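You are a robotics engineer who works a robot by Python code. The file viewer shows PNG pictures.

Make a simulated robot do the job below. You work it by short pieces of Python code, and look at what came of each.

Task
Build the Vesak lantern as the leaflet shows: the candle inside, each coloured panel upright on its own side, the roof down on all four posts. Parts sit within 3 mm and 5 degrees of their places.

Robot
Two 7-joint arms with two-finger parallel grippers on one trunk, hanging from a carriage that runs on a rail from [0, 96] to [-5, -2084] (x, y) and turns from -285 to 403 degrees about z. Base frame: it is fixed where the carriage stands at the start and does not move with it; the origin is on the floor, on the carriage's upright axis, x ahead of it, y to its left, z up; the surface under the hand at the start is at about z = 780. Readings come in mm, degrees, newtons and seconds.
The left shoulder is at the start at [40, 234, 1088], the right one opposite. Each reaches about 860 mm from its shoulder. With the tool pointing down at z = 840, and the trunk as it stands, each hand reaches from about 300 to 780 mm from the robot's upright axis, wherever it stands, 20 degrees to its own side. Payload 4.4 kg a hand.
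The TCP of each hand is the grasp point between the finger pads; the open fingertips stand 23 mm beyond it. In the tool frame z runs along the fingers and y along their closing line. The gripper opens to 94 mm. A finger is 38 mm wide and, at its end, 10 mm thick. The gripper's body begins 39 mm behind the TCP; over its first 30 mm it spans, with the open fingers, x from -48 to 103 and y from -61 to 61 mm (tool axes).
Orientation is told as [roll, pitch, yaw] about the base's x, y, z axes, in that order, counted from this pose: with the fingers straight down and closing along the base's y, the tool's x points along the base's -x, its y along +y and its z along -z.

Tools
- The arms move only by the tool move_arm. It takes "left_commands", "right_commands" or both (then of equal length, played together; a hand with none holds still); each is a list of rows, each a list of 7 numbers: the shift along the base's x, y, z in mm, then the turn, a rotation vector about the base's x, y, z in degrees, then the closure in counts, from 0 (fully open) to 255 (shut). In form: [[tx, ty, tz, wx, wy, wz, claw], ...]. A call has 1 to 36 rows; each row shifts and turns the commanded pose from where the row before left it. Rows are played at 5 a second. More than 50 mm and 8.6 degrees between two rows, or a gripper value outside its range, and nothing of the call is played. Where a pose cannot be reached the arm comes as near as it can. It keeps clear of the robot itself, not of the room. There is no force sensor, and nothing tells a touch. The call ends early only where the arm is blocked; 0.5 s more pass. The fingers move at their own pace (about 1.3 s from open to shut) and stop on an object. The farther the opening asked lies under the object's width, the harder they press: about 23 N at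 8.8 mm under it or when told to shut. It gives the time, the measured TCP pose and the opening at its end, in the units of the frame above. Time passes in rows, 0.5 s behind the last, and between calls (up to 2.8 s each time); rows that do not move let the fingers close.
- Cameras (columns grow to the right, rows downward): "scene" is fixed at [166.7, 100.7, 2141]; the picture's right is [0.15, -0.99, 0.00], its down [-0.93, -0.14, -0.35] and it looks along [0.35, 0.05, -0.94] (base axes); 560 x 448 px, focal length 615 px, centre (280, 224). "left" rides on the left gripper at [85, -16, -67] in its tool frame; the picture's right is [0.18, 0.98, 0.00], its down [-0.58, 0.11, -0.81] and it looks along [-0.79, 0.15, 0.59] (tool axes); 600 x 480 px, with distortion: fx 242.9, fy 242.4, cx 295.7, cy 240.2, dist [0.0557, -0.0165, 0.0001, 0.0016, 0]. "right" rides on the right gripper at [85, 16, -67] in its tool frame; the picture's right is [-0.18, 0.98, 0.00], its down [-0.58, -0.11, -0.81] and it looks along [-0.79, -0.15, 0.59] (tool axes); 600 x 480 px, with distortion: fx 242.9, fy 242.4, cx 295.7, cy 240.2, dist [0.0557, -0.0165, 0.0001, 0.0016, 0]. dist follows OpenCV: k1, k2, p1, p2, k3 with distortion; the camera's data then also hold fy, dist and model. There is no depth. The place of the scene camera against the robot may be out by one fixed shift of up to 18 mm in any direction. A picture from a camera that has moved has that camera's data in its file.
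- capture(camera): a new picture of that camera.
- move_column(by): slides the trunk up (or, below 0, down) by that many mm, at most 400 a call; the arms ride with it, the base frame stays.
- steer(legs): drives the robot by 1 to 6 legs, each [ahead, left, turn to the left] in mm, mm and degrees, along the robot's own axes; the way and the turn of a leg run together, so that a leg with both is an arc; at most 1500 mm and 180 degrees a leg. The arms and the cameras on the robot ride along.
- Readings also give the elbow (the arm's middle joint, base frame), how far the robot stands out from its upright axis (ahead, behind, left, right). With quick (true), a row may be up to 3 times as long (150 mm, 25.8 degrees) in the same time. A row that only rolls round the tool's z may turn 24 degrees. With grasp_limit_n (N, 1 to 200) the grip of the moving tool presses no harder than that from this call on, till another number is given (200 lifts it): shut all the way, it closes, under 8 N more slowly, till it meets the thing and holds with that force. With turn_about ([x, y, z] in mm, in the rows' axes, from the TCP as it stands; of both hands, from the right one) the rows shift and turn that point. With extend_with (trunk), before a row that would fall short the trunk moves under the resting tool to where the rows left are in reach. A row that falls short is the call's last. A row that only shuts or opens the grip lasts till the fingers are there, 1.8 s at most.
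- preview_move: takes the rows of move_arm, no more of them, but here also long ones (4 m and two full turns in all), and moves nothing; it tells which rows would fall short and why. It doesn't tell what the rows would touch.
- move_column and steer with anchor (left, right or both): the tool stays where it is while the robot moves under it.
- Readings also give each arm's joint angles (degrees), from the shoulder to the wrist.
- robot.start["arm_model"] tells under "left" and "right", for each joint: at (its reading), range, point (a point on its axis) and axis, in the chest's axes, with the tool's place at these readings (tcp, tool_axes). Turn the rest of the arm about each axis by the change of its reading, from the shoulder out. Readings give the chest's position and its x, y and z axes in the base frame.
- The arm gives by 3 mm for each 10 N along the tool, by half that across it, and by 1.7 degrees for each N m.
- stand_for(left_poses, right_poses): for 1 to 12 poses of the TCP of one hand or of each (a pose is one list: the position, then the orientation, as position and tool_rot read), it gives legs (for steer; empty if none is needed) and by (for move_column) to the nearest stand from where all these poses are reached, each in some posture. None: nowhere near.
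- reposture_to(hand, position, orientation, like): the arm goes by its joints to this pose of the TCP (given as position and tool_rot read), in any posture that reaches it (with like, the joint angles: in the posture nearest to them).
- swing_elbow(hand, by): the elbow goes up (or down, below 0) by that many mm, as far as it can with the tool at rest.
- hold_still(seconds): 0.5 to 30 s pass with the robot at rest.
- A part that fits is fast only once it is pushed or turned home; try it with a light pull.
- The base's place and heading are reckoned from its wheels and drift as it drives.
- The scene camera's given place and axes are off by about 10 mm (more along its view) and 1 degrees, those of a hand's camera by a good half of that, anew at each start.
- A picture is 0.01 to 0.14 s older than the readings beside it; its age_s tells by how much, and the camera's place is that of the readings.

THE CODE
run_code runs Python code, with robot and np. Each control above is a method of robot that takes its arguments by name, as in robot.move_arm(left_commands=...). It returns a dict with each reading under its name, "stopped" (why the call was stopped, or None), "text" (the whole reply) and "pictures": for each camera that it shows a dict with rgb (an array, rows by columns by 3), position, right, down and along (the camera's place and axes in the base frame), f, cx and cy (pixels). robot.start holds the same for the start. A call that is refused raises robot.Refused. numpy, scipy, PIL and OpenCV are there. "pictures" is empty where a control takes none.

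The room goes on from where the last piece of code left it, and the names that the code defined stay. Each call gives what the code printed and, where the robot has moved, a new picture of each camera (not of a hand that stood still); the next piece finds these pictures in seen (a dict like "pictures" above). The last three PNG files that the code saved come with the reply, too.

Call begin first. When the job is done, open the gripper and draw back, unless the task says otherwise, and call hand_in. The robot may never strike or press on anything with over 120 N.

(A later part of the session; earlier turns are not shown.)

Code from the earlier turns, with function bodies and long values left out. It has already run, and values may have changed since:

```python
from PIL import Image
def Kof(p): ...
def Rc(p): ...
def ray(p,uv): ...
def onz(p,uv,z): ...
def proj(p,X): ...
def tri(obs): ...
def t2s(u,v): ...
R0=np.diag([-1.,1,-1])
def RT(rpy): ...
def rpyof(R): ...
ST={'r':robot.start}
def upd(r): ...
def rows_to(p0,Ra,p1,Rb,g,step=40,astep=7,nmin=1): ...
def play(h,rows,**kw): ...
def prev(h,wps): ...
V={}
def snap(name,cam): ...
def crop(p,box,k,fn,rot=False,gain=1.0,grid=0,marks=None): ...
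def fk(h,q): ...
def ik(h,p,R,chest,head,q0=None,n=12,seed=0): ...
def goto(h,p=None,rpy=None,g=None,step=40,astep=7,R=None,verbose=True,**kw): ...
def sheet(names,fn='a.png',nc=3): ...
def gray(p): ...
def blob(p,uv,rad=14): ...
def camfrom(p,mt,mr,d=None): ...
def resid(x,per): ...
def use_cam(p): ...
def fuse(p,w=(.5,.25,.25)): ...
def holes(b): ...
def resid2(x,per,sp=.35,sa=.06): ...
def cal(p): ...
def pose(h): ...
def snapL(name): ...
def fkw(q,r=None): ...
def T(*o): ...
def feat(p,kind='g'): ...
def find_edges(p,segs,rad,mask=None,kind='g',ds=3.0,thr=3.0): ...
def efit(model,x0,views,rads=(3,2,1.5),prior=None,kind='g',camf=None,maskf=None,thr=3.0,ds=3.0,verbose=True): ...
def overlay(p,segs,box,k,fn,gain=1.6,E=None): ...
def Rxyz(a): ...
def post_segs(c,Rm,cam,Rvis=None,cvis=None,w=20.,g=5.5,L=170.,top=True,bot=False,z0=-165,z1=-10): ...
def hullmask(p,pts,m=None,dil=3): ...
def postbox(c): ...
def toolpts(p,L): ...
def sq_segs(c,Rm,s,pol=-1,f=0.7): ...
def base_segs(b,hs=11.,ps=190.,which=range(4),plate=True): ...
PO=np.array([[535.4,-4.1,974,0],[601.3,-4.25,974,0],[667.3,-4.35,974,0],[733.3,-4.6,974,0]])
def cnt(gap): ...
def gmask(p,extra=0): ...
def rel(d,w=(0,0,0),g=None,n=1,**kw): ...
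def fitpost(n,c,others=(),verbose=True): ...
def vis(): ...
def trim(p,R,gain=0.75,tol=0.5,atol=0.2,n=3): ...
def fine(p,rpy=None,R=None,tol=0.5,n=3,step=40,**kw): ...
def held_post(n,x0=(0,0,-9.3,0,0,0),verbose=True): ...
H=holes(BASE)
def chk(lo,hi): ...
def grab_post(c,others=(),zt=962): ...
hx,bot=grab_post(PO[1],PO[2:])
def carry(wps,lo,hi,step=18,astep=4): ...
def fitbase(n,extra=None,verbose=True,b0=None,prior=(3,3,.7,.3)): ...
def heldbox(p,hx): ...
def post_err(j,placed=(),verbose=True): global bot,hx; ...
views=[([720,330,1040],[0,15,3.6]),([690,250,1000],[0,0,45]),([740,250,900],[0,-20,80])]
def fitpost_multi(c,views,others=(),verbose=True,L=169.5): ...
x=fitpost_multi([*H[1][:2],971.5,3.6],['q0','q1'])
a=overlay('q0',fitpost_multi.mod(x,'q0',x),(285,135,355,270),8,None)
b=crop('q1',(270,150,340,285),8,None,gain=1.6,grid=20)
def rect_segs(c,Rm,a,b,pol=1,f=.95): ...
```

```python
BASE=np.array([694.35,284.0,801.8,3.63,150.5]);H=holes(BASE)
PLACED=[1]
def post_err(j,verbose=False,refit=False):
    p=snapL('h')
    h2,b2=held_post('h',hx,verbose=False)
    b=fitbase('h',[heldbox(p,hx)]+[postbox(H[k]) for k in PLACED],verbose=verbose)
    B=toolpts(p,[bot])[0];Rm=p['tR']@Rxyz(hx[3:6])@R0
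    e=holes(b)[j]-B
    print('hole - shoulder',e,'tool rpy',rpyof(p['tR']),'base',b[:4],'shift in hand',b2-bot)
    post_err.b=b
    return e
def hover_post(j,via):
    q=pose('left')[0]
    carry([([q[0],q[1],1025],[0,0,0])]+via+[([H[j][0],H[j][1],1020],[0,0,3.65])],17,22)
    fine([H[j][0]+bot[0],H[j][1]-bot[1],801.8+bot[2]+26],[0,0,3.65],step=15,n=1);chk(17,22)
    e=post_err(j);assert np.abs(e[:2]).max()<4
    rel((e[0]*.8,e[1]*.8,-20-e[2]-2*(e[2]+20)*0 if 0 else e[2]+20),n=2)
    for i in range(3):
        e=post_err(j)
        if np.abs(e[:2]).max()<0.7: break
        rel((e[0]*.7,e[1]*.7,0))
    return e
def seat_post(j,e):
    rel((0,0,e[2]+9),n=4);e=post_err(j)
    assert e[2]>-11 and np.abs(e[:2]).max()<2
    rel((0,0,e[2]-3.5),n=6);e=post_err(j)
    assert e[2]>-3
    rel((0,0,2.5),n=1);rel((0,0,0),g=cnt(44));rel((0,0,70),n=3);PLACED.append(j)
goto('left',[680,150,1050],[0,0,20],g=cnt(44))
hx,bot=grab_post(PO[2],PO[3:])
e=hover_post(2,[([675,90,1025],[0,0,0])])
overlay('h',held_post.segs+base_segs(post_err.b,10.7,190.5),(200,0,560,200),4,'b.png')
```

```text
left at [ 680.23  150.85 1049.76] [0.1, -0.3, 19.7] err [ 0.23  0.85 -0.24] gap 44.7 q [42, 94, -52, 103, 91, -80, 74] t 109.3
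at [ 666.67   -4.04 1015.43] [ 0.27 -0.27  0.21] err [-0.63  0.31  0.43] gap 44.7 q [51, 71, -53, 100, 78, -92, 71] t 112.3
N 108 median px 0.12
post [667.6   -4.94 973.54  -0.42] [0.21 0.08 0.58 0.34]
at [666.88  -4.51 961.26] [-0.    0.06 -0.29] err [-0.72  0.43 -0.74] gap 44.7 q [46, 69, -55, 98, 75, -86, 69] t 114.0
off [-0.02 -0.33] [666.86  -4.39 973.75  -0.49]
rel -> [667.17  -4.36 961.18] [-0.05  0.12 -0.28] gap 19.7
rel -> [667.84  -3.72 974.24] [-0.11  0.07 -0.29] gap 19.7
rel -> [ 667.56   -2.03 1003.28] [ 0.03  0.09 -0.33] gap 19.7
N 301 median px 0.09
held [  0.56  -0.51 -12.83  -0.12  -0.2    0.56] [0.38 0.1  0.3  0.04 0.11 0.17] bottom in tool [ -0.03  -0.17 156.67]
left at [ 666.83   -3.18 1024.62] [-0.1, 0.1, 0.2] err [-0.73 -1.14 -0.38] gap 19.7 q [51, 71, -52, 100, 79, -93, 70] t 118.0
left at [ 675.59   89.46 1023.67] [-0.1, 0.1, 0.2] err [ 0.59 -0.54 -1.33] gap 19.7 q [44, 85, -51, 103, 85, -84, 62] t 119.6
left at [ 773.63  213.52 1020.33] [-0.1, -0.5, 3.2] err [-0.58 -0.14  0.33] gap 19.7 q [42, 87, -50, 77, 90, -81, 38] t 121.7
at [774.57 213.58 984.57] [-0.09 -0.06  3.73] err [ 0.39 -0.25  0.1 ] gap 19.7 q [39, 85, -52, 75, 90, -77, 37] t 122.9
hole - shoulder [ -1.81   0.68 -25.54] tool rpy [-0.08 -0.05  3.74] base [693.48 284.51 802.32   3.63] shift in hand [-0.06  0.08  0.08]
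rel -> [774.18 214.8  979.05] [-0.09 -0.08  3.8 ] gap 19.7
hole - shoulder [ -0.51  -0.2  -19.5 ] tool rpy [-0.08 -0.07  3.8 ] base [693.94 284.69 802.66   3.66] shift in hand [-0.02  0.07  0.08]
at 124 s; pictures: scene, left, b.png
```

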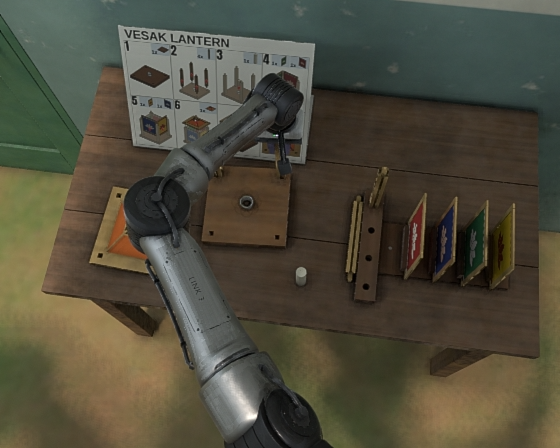

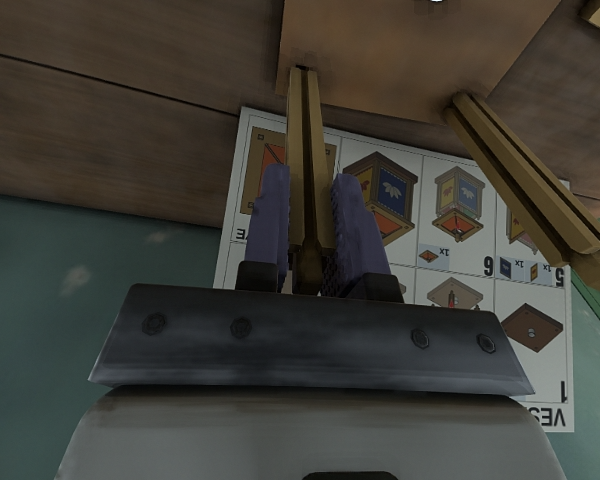

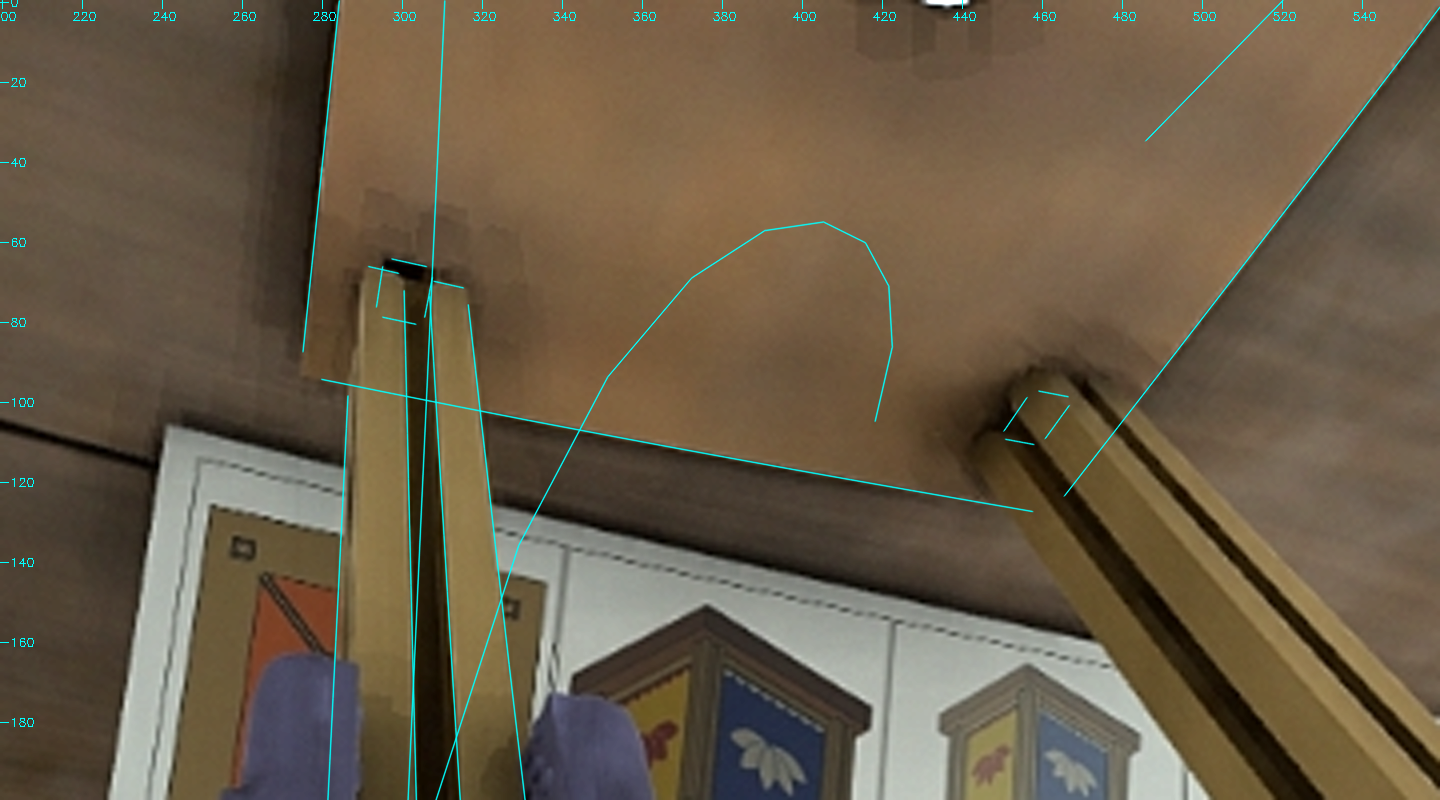

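```python
seat_post(2,e)
goto('left',[735,100,1050],[0,0,0],g=cnt(44))
hx,bot=grab_post(PO[3])
e=hover_post(0,[([715,90,1025],[0,0,0]),([630,190,1025],[0,0,3.65])])
overlay('h',held_post.segs+base_segs(post_err.b,10.7,190.5),(60,0,420,200),4,'b.png')
```

```text
rel -> [773.54 214.23 968.37] [-0.14 -0.03  3.73] gap 19.7
hole - shoulder [ 0.01 -0.06 -8.7 ] tool rpy [-0.13 -0.04  3.74] base [694.15 283.9  802.78   3.63] shift in hand [0.03 0.06 0.1 ]
rel -> [774.19 214.08 960.41] [-0.05  0.38  3.79] gap 19.7
hole - shoulder [-0.22 -0.12 -1.49] tool rpy [-0.04  0.39  3.77] base [693.18 284.06 802.13   3.58] shift in hand [ 0.32  0.05 -0.14]
rel -> [774.38 213.95 960.57] [0.01 0.08 3.73] gap 19.7
rel -> [774.17 214.82 959.04] [0.04 0.14 3.74] gap 43.8
rel -> [ 774.28  215.01 1028.27] [-0.04 -0.02  3.72] gap 43.8
left at [ 735.55   98.16 1049.58] [0.3, 0.1, 0.2] err [ 0.55 -1.84 -0.42] gap 43.8 q [48, 79, -46, 89, 82, -92, 52] t 129.9
at [ 733.97   -4.02 1016.21] [0.25 0.19 0.25] err [0.67 0.58 1.21] gap 43.8 q [54, 65, -50, 84, 75, -95, 59] t 132.3
N 129 median px 0.13
post [733.4   -5.38 973.72  -0.83] [0.2  0.06 0.62 0.24]
at [733.6   -5.57 962.35] [-0.2   0.16  0.21] err [ 0.2  -0.19  0.35] gap 43.8 q [49, 63, -51, 81, 73, -88, 58] t 134.0
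off [-0.61  0.38] [732.82  -4.9  973.13  -0.5 ]
rel -> [733.6   -5.61 962.35] [-0.2   0.16  0.21] gap 19.6
rel -> [733.47  -5.39 974.33] [-0.2   0.14  0.23] gap 19.5
rel -> [ 733.04   -5.63 1002.17] [-0.19  0.08  0.19] gap 19.5
N 350 median px 0.08
held [  1.08  -0.56 -11.03  -0.34  -0.22   0.8 ] [0.3  0.09 0.25 0.03 0.09 0.15] bottom in tool [  0.4    0.43 158.46]
left at [ 733.13   -6.78 1026.22] [0.3, 0.2, -0.3] err [ 0.09 -1.15  1.22] gap 19.5 q [54, 64, -49, 84, 75, -96, 58] t 137.3
left at [ 715.98   91.01 1022.14] [-0.2, 0.1, 0.1] err [ 0.98  1.01 -2.86] gap 19.5 q [43, 80, -47, 93, 83, -87, 56] t 139.0
left at [ 629.33  189.74 1025.97] [-0.1, -0.4, 3.4] err [-0.67 -0.26  0.97] gap 19.5 q [39, 104, -61, 112, 92, -66, 59] t 141.0
left at [ 614.91  356.17 1020.64] [0.0, 0.0, 3.7] err [0.43 1.84 0.64] gap 19.5 q [42, 119, -81, 104, 106, -52, 31] t 143.4
at [615.29 353.57 986.01] [ 0.12 -0.07  3.77] err [ 0.4  -0.34 -0.25] gap 19.5 q [41, 116, -84, 103, 104, -48, 32] t 144.5
hole - shoulder [ -0.67   0.07 -25.95] tool rpy [ 0.11 -0.06  3.76] base [694.   284.17 801.35   3.69] shift in hand [ 0.   -0.15  0.17]
rel -> [614.86 352.92 980.25] [ 0.12 -0.03  3.71] gap 19.5
hole - shoulder [ -0.36   0.66 -20.37] tool rpy [ 0.13 -0.04  3.7 ] base [693.96 284.04 801.19   3.65] shift in hand [-0.02 -0.15  0.08]
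at 145 s; pictures: scene, left, b.png
```

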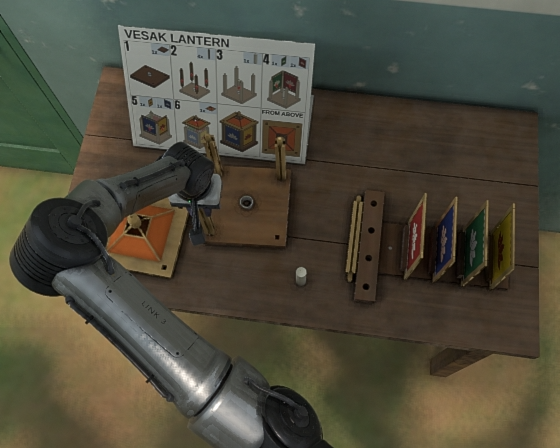

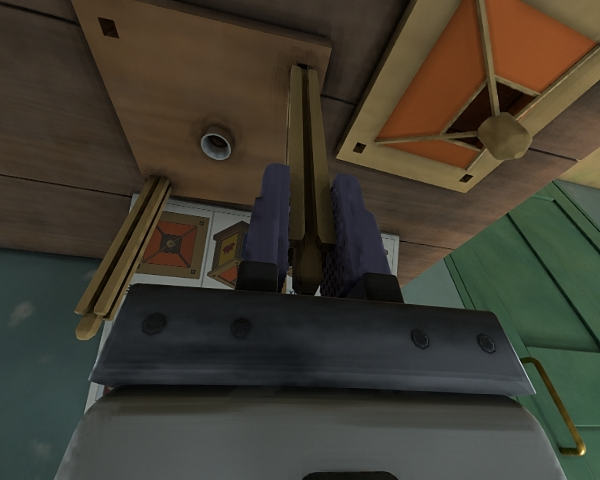

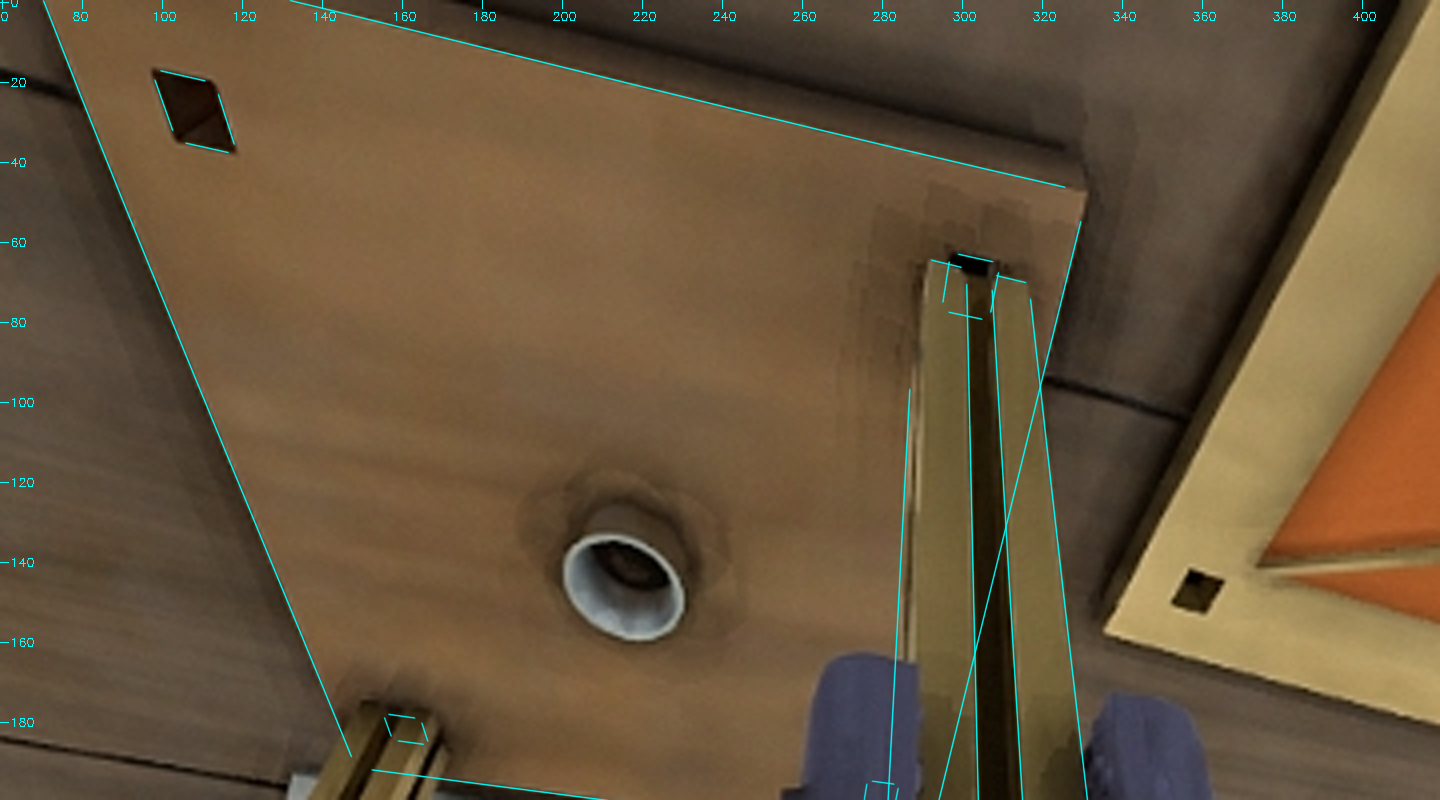

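```python
rel((-.2,.4,0));e=post_err(0)
seat_post(0,e)
goto('left',[600,200,1060],[0,0,0],g=0)
views=[([640,60,1000],[0,25,0]),([640,70,920],[0,20,-90]),([720,70,920],[0,20,-90])]
print(prev('left',views))
for i,(P,a) in enumerate(views):
    goto('left',P,a); snapL('f%d'%(i+3))
sheet(['f3','f4','f5'])
```

```text
rel -> [614.86 352.92 980.21] [ 0.12 -0.03  3.71] gap 19.5
hole - shoulder [ -0.29   0.61 -20.26] tool rpy [ 0.13 -0.04  3.7 ] base [694.   284.03 801.25   3.66] shift in hand [-0.01 -0.17  0.07]
rel -> [614.33 353.26 968.49] [ 0.15 -0.02  3.7 ] gap 19.5
hole - shoulder [ 0.43  0.64 -8.68] tool rpy [ 0.19 -0.05  3.67] base [694.43 284.6  801.31   3.66] shift in hand [-0.04 -0.17  0.06]
rel -> [615.54 354.19 960.53] [-0.02  0.07  3.74] gap 19.5
hole - shoulder [-1.07 -0.25 -2.22] tool rpy [-0.    0.03  3.74] base [693.87 283.97 800.34   3.67] shift in hand [ 1.31 -0.73 -0.15]
rel -> [615.25 353.87 960.66] [ 0.05 -0.04  3.81] gap 19.5
rel -> [614.41 352.59 960.12] [-0.01  0.37  3.82] gap 43.7
rel -> [ 614.32  353.45 1029.6 ] [0.01 0.35 3.74] gap 43.7
left at [ 599.25  198.54 1060.97] [0.3, 0.0, 0.2] err [-0.75 -1.46  0.97] gap 94.0 q [36, 112, -58, 119, 97, -65, 57] t 152.2
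every row is in reach
left at [640.98  59.78 998.31] [0.0, 24.9, -0.2] err [ 0.98 -0.22 -1.69] gap 94.0 q [39, 74, -45, 92, 99, -99, 59] t 153.5
left at [640.55  71.49 920.33] [-0.2, 19.6, -90.1] err [0.55 1.49 0.33] gap 94.0 q [40, 72, -58, 101, 67, -96, -18] t 156.6
left at [720.81  70.16 920.04] [-0.6, 20.2, -90.1] err [0.81 0.16 0.04] gap 94.0 q [46, 65, -57, 82, 64, -97, -32] t 157.5
at 157 s; pictures: scene, left, a.png
```

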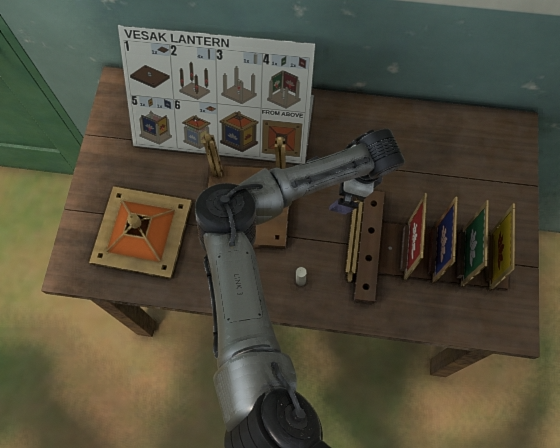

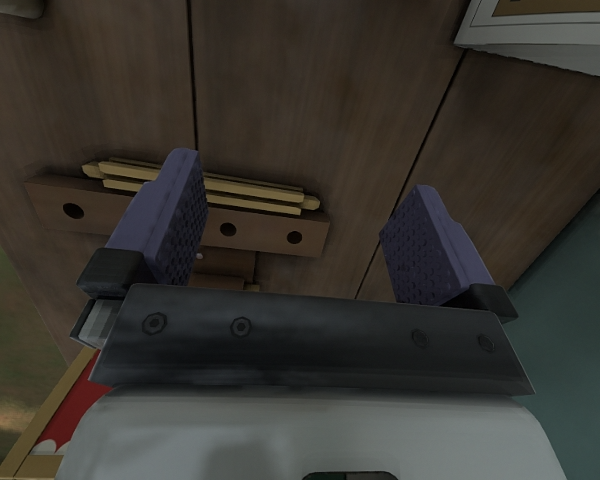

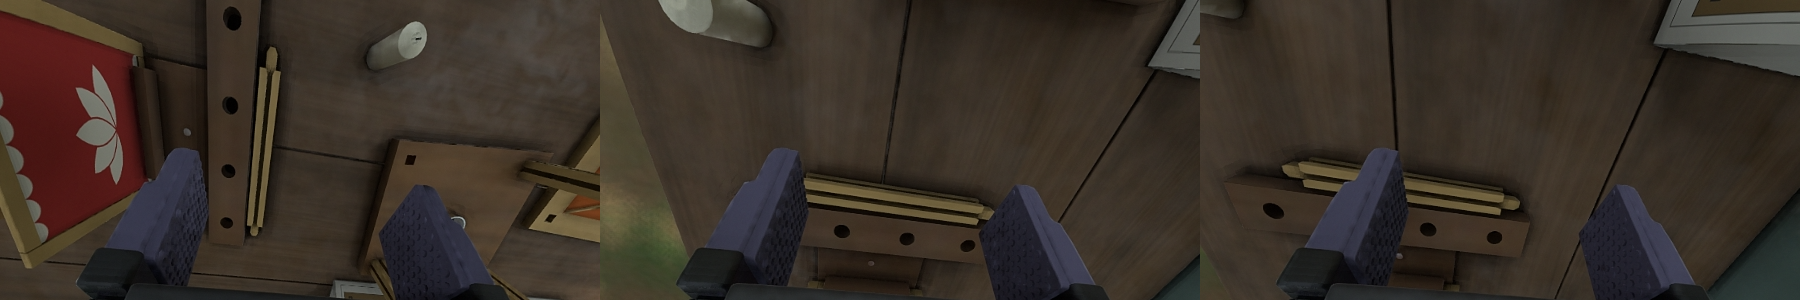

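```python
def lying_segs(x,p,xs=None):
    # x: centre x,y,z, yaw ; top face of a post lying along its yaw
    c=np.array(x[:3]);Rm=Rxyz([0,0,x[3]]);W=lambda *a:c+Rm@np.array(a,float);S=[]
    xs=x if xs is None else xs
    loc=Rxyz([0,0,xs[3]]).T@(p['position']-np.array(xs[:3]))
    for s in(-1,1):
        S.append((W(-76,s*10.07,10),W(76,s*10.07,10),W(0,0,10),1) if s*loc[1]<12 else None)
        S.append((W(-74,s*2.5,10),W(74,s*2.5,10),W(0,s*8,10),1))
        for e in(-1,1):
            S.append((W(e*85,s*5.5,10),W(e*85,s*9.5,10),W(0,s*7.5,10),1) if e*loc[0]<90 else None)
    return S
def fitlying(x0,views,prior=(5,5,3,3)):
    x=efit(lambda x,n,xs:lying_segs(x,V[n],xs),x0,views,rads=(4,3,2,1.5),prior=prior,maskf=lambda n,x:gmask(V[n]),kind='y',ds=1.5);print('lying',x,efit.sd);return x
a=T(('f3',(272.5,47)),('f5',(83,170)));b=T(('f3',(254,236)),('f5',(319.5,203.5)))
LY=fitlying([*(a+b)[:2]/2,790.5,np.degrees(np.arctan2(*(b-a)[1::-1]))],['f0','f1','f2','f3','f4','f5'])
def circ_segs(c,r,pol,n=12,Rm=np.eye(3)):
    t=np.linspace(0,2*np.pi,n+1);rr=r*(1+(np.pi/n)**2/3);P=c+np.c_[np.cos(t)*rr,np.sin(t)*rr,0*t]@Rm.T
    return [(P[i],P[i+1],np.array(c,float),pol) for i in range(n)]
def rack_segs(x):
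    c=np.array(x[:3]);Rm=Rxyz([0,0,x[3]])
    return rect_segs(c,Rm,x[4],x[5],1)+sum([circ_segs(c+Rm@np.array([k*66.,0,0]),x[6],-1) for k in(-1.5,-.5,.5,1.5)],[])
RK=efit(lambda x,n,xs:rack_segs(x),[634.3,-4.5,802.5,0,260,44,7.5],['f3','f4','f5'],maskf=lambda n,x:gmask(V[n]),ds=1.5,thr=2);print(RK,efit.sd)
overlay('f3',lying_segs(LY,V['f3'])+rack_segs(RK),(180,0,320,260),5,'a.png')
overlay('f5',lying_segs(LY,V['f5'])+rack_segs(RK),(10,140,350,270),5,'b.png')
```

```text
[547.26  32.33 793.35] [0.96 1.36]
[753.51  31.34 793.18] [0.17 0.23]
N 1673 median px 0.14
lying [649.82  31.54 791.11  -0.69] [0.11 0.02 0.06 0.02]
N 1052 median px 0.19
[634.26  -4.27 802.84  -0.27 262.11  43.91   7.77] [0.04 0.03 0.07 0.02 0.2  0.04 0.03]
at 157 s; pictures: a.png, b.png
```

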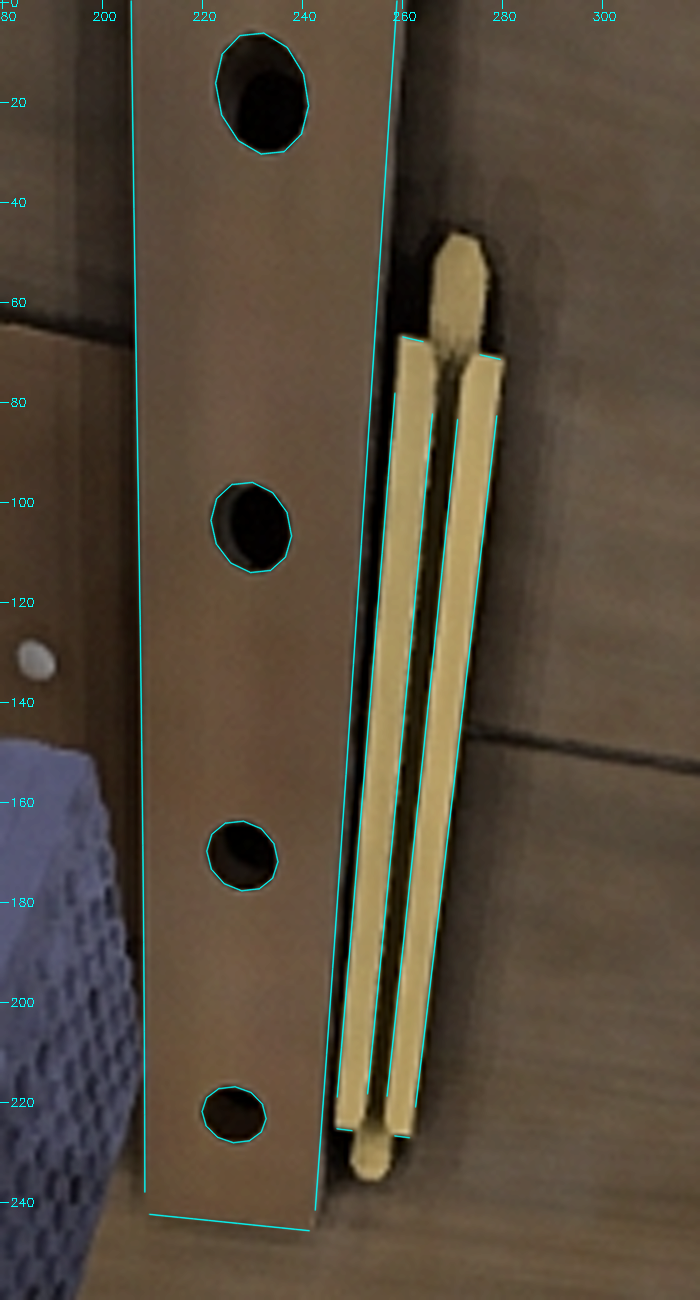

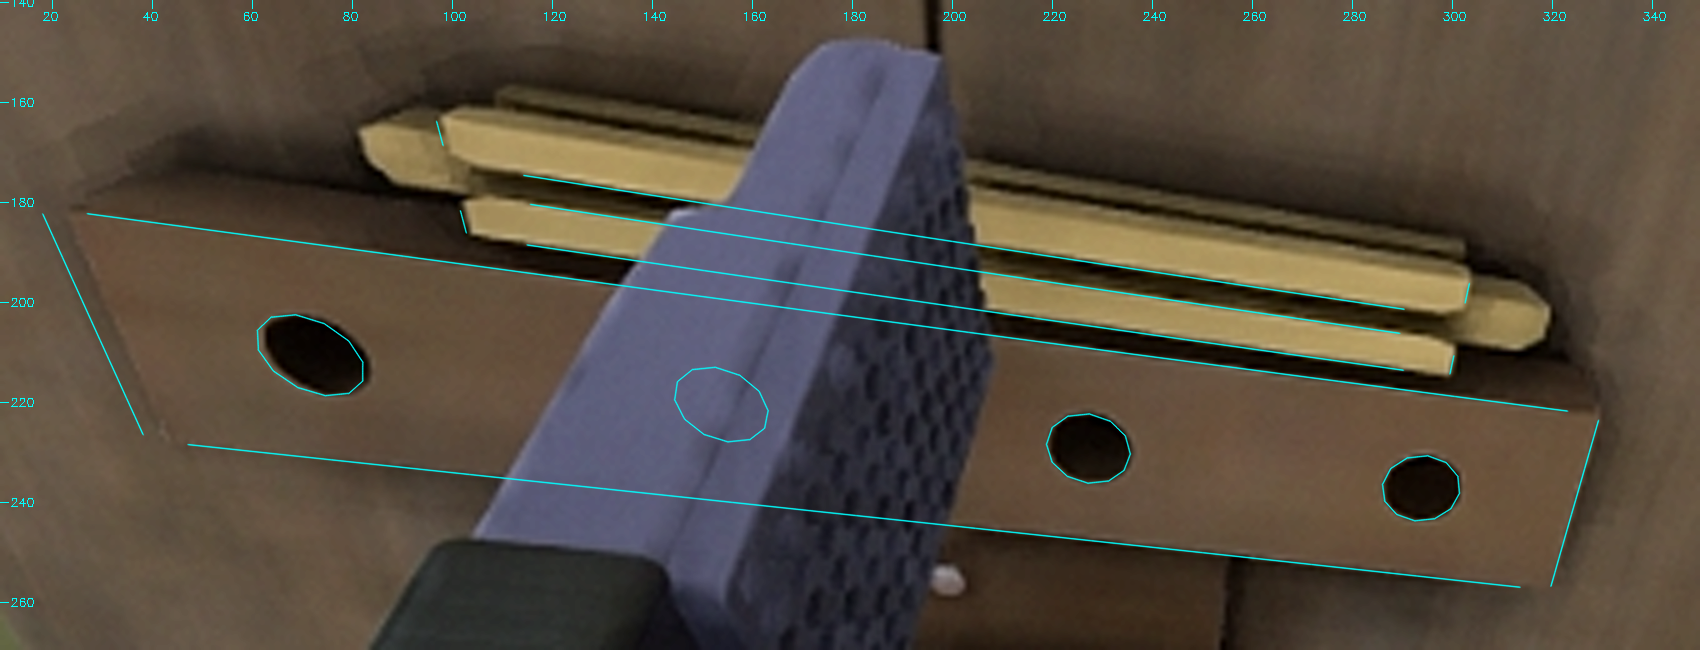

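```python
print('candle top');T(('f0',(167.5,91.5)),('f2',(367.5,137)),('f3',(413,38)),('c5',(543,124)),('c9',(622,121)) ) if 0 else T(('f0',(169,90.5)),('f2',(366,135.3)),('c4',(481,58)),('c5',(542,122)))
print(prev('left',[([650,40,930],[0,0,0]),([650,32.5,822],[0,0,0]),([650,65,822],[0,0,0]),([685,65,900],[0,35,0]),([685,65,812],[0,35,0]),([685,65,1000],[0,35,0]),([667,20,1020],[0,-55,0]),([667,-4,920],[0,-55,0])]))
goto('left',[650,50,940],[0,0,0],g=255)
fine([650,32.8,834],[0,0,0],step=25,n=2)
snapL('h');x=fitlying(LY,['h']);print(V['h']['tp'])
```

```text
candle top
[533.78 138.59 854.92] [0.36 0.58 1.43 1.65]
every row is in reach
left at [648.49  50.37 939.92] [0.7, 0.2, 0.2] err [-1.51  0.37 -0.08] gap 0.0 q [31, 76, -46, 103, 75, -81, 69] t 160.7
at [648.64  33.12 833.37] [0.19 0.1  0.14] err [-1.36  0.32 -0.63] gap 0.0 q [27, 66, -49, 92, 67, -73, 66] t 163.3
N 208 median px 0.13
lying [649.82  31.07 790.41  -0.65] [5.   0.08 0.21 0.05]
[648.66  33.2  833.19]
at 163 s; pictures: scene, left
```

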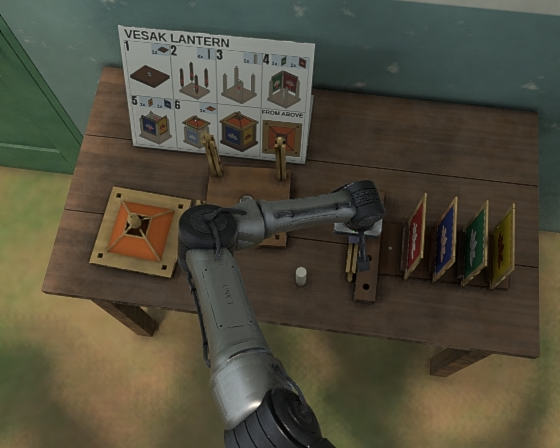

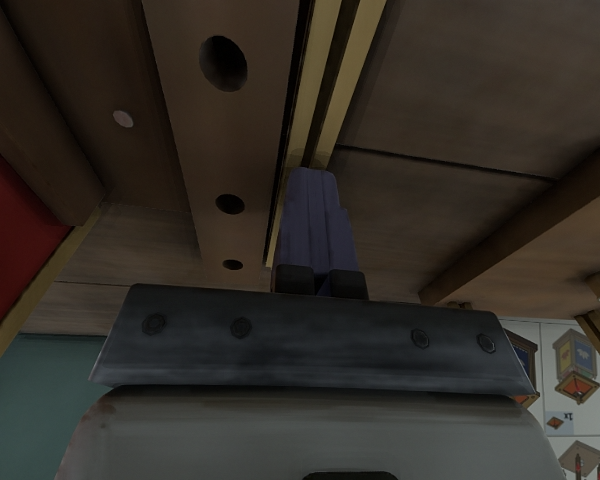

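```python
rel((1,-1.5,-8),n=3)
rel((0,0,-3.5),n=2)
rel((0,12,0),n=4)
snapL('h');x=fitlying(LY+[0,12,0,0],['h']);print(V['h']['tp'])
```

```text
rel -> [649.61  32.07 825.2 ] [0.25 0.16 0.16] gap 0.0
rel -> [649.39  32.1  823.12] [0.21 0.12 0.24] gap 0.0
rel -> [649.79  42.78 822.74] [0.05 0.03 0.16] gap 0.0
numpy/_core/fromnumeric.py:3860: RuntimeWarning: Mean of empty slice.
  return _methods._mean(a, axis=axis, dtype=dtype,
numpy/_core/_methods.py:144: RuntimeWarning: invalid value encountered in scalar divide
  ret = ret.dtype.type(ret / rcount)
N 0 median px nan
lying [649.82  43.54 791.11  -0.69] [5. 5. 3. 3.]
[650.08  43.01 823.11]
at 166 s; pictures: scene, left
```

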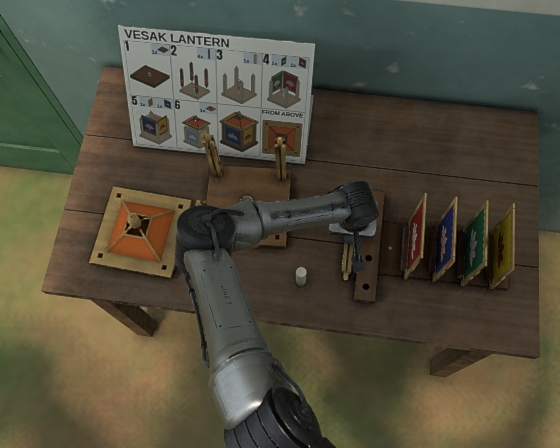

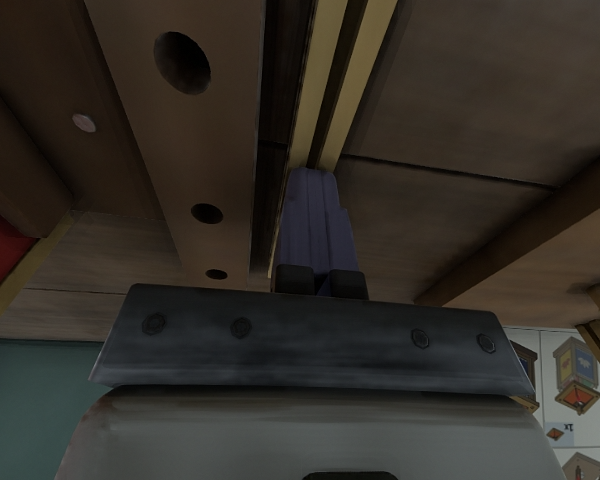

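```python
rel((0,24,0),n=6)
rel((0,0,25),n=2)
goto('left',[660,67,930],[0,20,0],g=cnt(44));snapL('l0')
goto('left',[685,67,900],[0,35,0]);snapL('l1')
LY=fitlying(LY+[0,35,0,0],['l0','l1'],prior=(5,5,1,3))
Image.fromarray(np.hstack([overlay(n,lying_segs(LY,V[n]),(200,0,420,290),3,None) for n in('l0','l1')])).save('a.png')
```

```text
rel -> [650.1   66.42 823.  ] [-0.01 -0.01  0.11] gap 0.0
rel -> [650.24  66.72 847.36] [0.16 0.14 0.18] gap 0.0
left at [659.79  66.77 928.28] [0.0, 19.8, -0.3] err [-0.21 -0.23 -1.72] gap 43.8 q [33, 71, -45, 87, 91, -91, 54] t 169.4
left at [684.18  68.66 901.47] [-0.3, 35.5, -0.2] err [-0.82  1.66  1.47] gap 43.8 q [40, 61, -46, 64, 94, -105, 42] t 170.5
N 822 median px 0.35
lying [649.98  63.67 791.     1.18] [0.08 0.02 0.2  0.02]
at 170 s; pictures: scene, left, a.png
```

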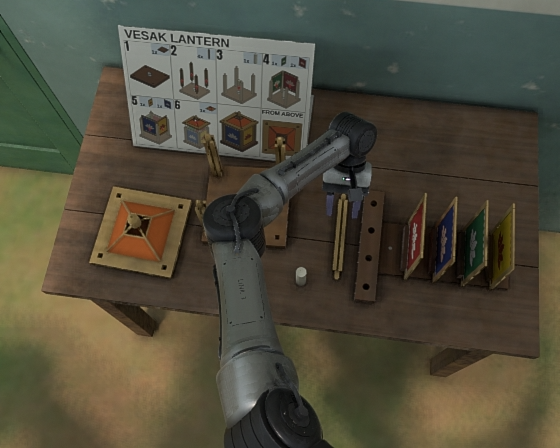

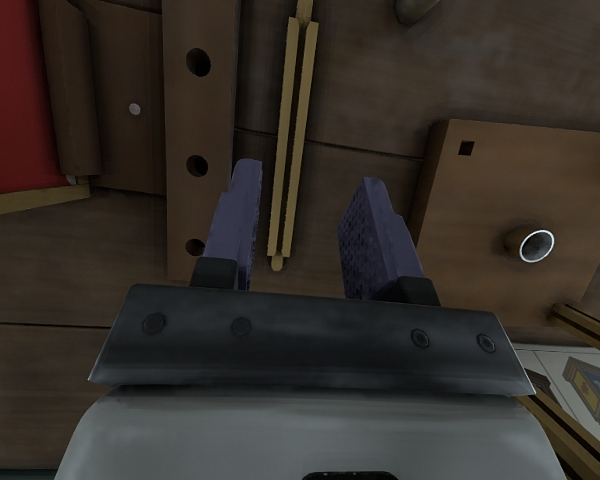

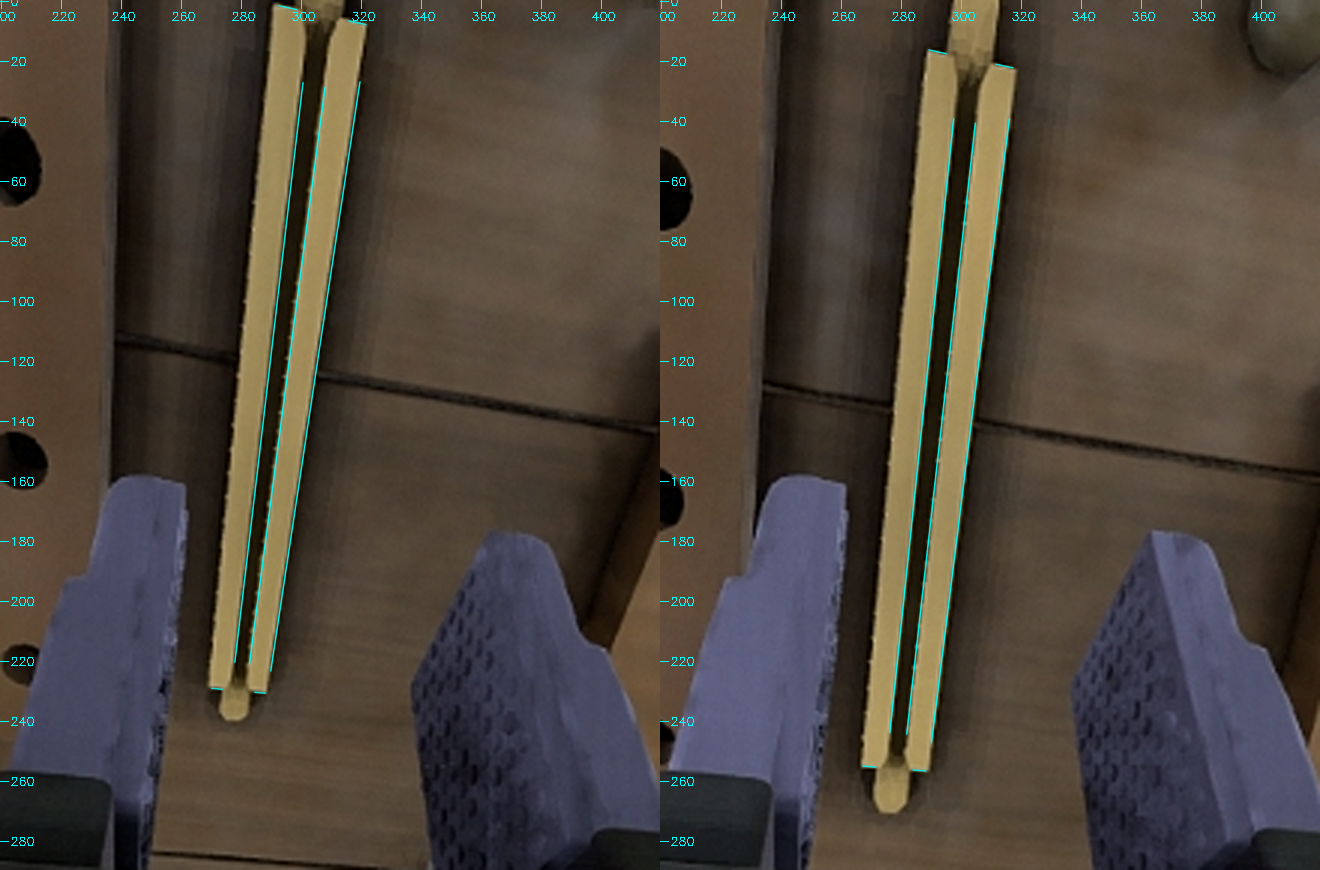

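```python
Rg=Rxyz([0,0,LY[3]])@RT([0,35,0])
gy=LY[1]+40*np.tan(np.radians(LY[3]))
fine([690,gy,850],R=Rg,step=20,n=1,g=cnt(40))
snapL('h');x=fitlying(LY,['h'],prior=(1,3,1,1));print(V['h']['tp'])
fine([690,gy,816],R=Rg,step=12,n=1)
snapL('h');x=fitlying(LY,['h'],prior=(1,3,1,1));print(V['h']['tp'],rpyof(V['h']['tR']))
overlay('h',lying_segs(x,V['h']),(200,0,420,290),3,'a.png')
```

```text
at [689.46  64.67 849.5 ] [ 0.29 34.73  1.21] err [-0.54  0.18 -0.5 ] gap 40.2 q [39, 55, -48, 54, 90, -101, 37] t 172.0
N 547 median px 0.07
lying [649.59  63.24 790.91   1.17] [0.19 0.05 0.28 0.02]
[689.54  64.56 849.34]
at [690.25  65.91 815.62] [-0.17 34.85  1.2 ] err [ 0.25  1.42 -0.38] gap 40.2 q [39, 51, -48, 47, 88, -99, 32] t 173.7
N 635 median px 0.15
lying [649.98  63.47 791.01   1.2 ] [1.   0.04 0.17 0.01]
[690.18  65.93 815.36] [-0.15 34.9   1.2 ]
at 174 s; pictures: scene, left, a.png
```

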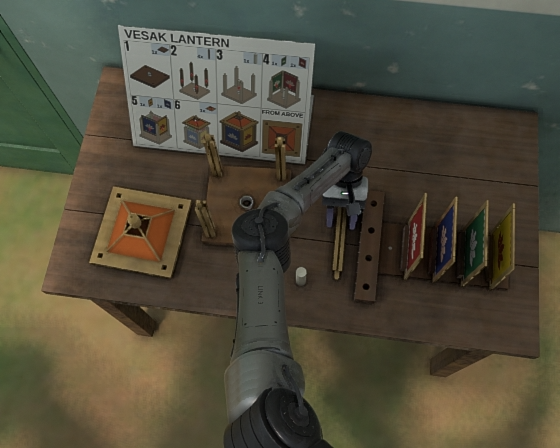

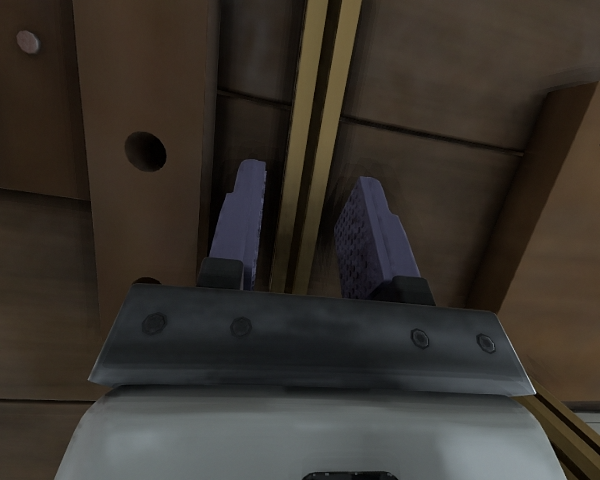

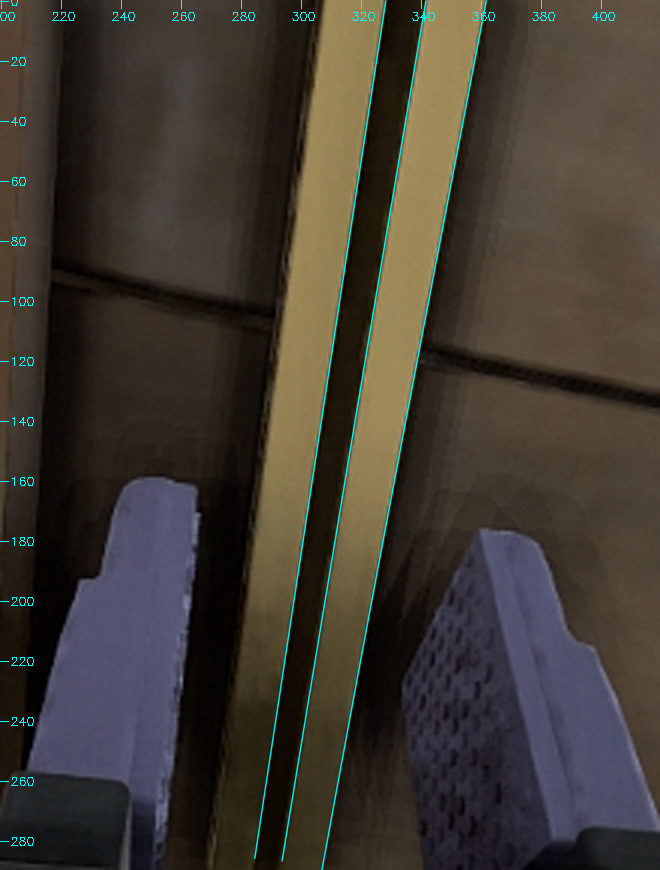

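```python
rel((0,-1.5,-3),n=2)
snapL('m0');L0=fitlying(LY,['m0'],prior=(.3,3,.5,1));print(V['m0']['tp'])
rel((0,0,0),g=255);chk(17,22)
snapL('m1');L1=fitlying(L0,['m1'],prior=(.3,3,.5,1));print(V['m1']['tp'])
rel((0,0,25),n=4);chk(17,22)
snapL('m2')
p=V['m1'];cin=p['tR'].T@(L1[:3]-p['tp']);Rin=p['tR'].T@Rxyz([0,0,L1[3]]);print(cin,Rin)
def inhand_segs(p,cin,Rin):
    c=p['tp']+p['tR']@cin;Rm=p['tR']@Rin;W=lambda *a:c+Rm@np.array(a,float);S=[]
    for s in(-1,1):
        S.append((W(-45,s*10.07,10),W(15,s*10.07,10),W(-15,0,10),1) if s>0 else None)
        S.append((W(-45,s*2.5,10),W(55,s*2.5,10),W(5,s*8,10),1))
    S.append((W(-45,-10.07,-10),W(15,-10.07,-10),W(-15,0,0),1))
    return S
Image.fromarray(np.hstack([overlay(n,inhand_segs(V[n],cin,Rin),(200,0,420,290),3,None) for n in('m1','m2')])).save('a.png')
```

```text
rel -> [691.33  62.9  813.52] [-0.16 34.99  1.15] gap 40.2
N 640 median px 0.16
lying [649.98  62.94 791.22   1.14] [0.3  0.04 0.16 0.01]
[691.13  62.69 813.41]
rel -> [691.33  62.9  813.49] [-0.16 34.99  1.11] gap 19.3
N 486 median px 0.2
lying [649.98  61.58 791.36   0.79] [0.3  0.04 0.19 0.02]
[691.15  62.69 813.38]
rel -> [689.98  63.98 838.01] [-0.17 34.9   1.15] gap 19.2
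[21.1  -0.17 41.66] [[-0.82 -0.01  0.57]
 [-0.01  1.   -0.  ]
 [-0.57 -0.01 -0.82]]
at 177 s; pictures: scene, left, a.png
```

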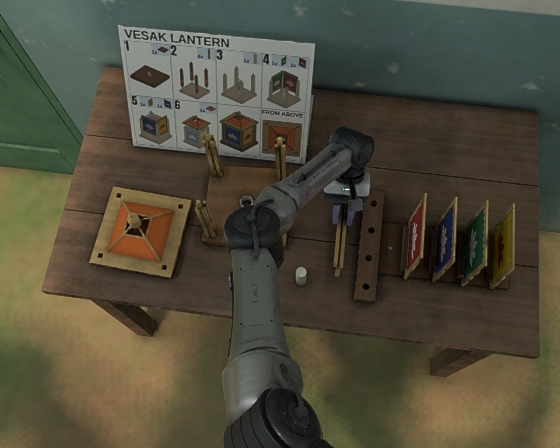

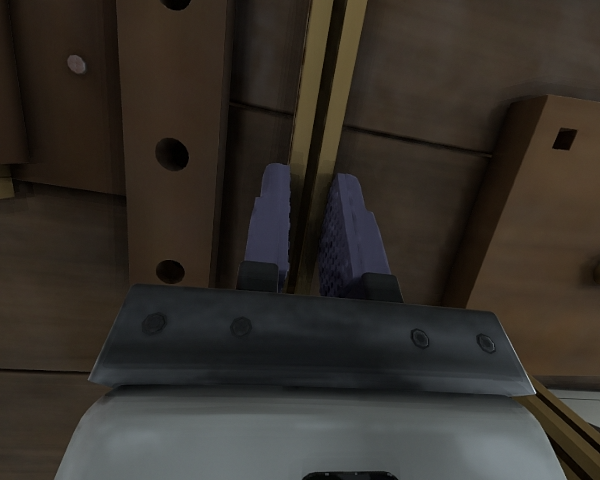

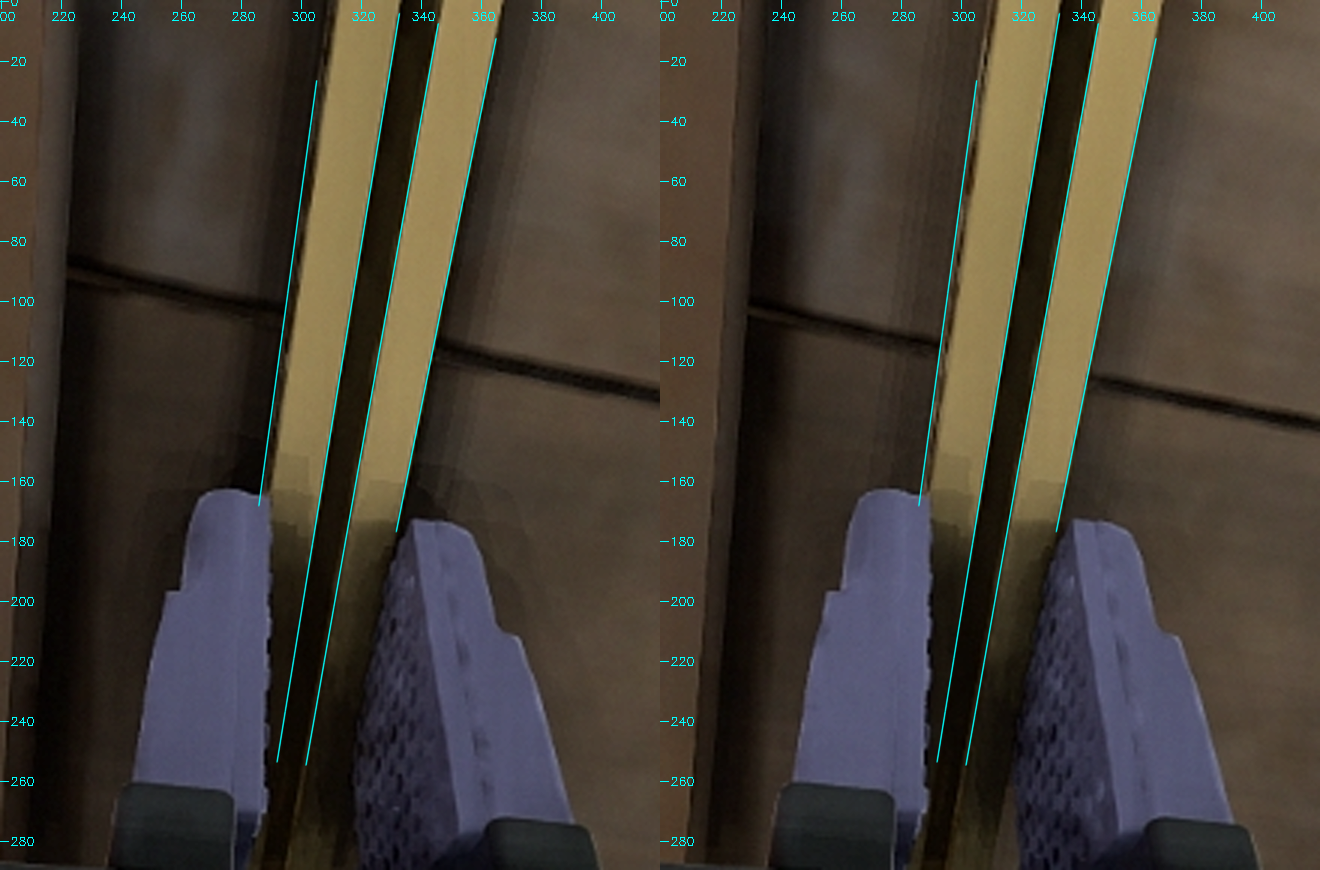

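```python
Rp=Rxyz([0,-90,0]);Rt=Rp@Rin.T
U,_,Vt=np.linalg.svd(Rt);Rt=U@Vt
hole=np.array([667.3,-4.4,802.8])
P_seat=hole+[0,0,85]-Rt@cin;print(P_seat,rpyof(Rt))
wps=[([690,55,975],[0,35,1.1]),([680,40,985],[0,-10,0]),(P_seat+[0,25,55],Rt),(P_seat+[0,0,30],Rt),(P_seat,Rt)]
print(prev('left',wps))
carry(wps[:2],17,22,step=15,astep=4)
goto('left',wps[2][0],R=Rt,step=15,astep=4);chk(17,22)
fine(P_seat+[0,0,28],R=Rt,step=12,n=2);chk(17,22)
snapL('m3');print(ST['r']['left_elbow'])
overlay('m3',inhand_segs(V['m3'],cin,Rin),(200,0,420,290),3,'a.png')
sc=snap('sc','scene');crop(sc,(300,150,460,310),6,'b.png',gain=1.4)
```

```text
[645.28  -3.86 928.98] [ -0.79 -55.     0.5 ]
every row is in reach
left at [691.82  53.03 974.63] [-0.1, 34.9, 1.2] err [ 1.82 -1.97 -0.37] gap 19.2 q [48, 64, -49, 69, 99, -109, 49] t 179.2
left at [678.88  41.38 985.93] [-0.1, -9.9, 0.0] err [-1.12  1.38  0.93] gap 19.2 q [40, 78, -49, 105, 69, -80, 70] t 182.1
left at [645.42  20.58 982.98] [-0.9, -55.1, 0.7] err [ 0.15 -0.56 -1.  ] gap 19.2 q [30, 76, -56, 125, 10, -84, 103] t 184.8
at [646.2   -4.69 957.74] [ -0.32 -54.93  -0.11] err [ 0.92 -0.83  0.76] gap 19.2 q [32, 70, -60, 121, 7, -85, 102] t 186.9
[505.2, 312.1, 1135.5]
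at 187 s; pictures: scene, left, a.png, b.png
```

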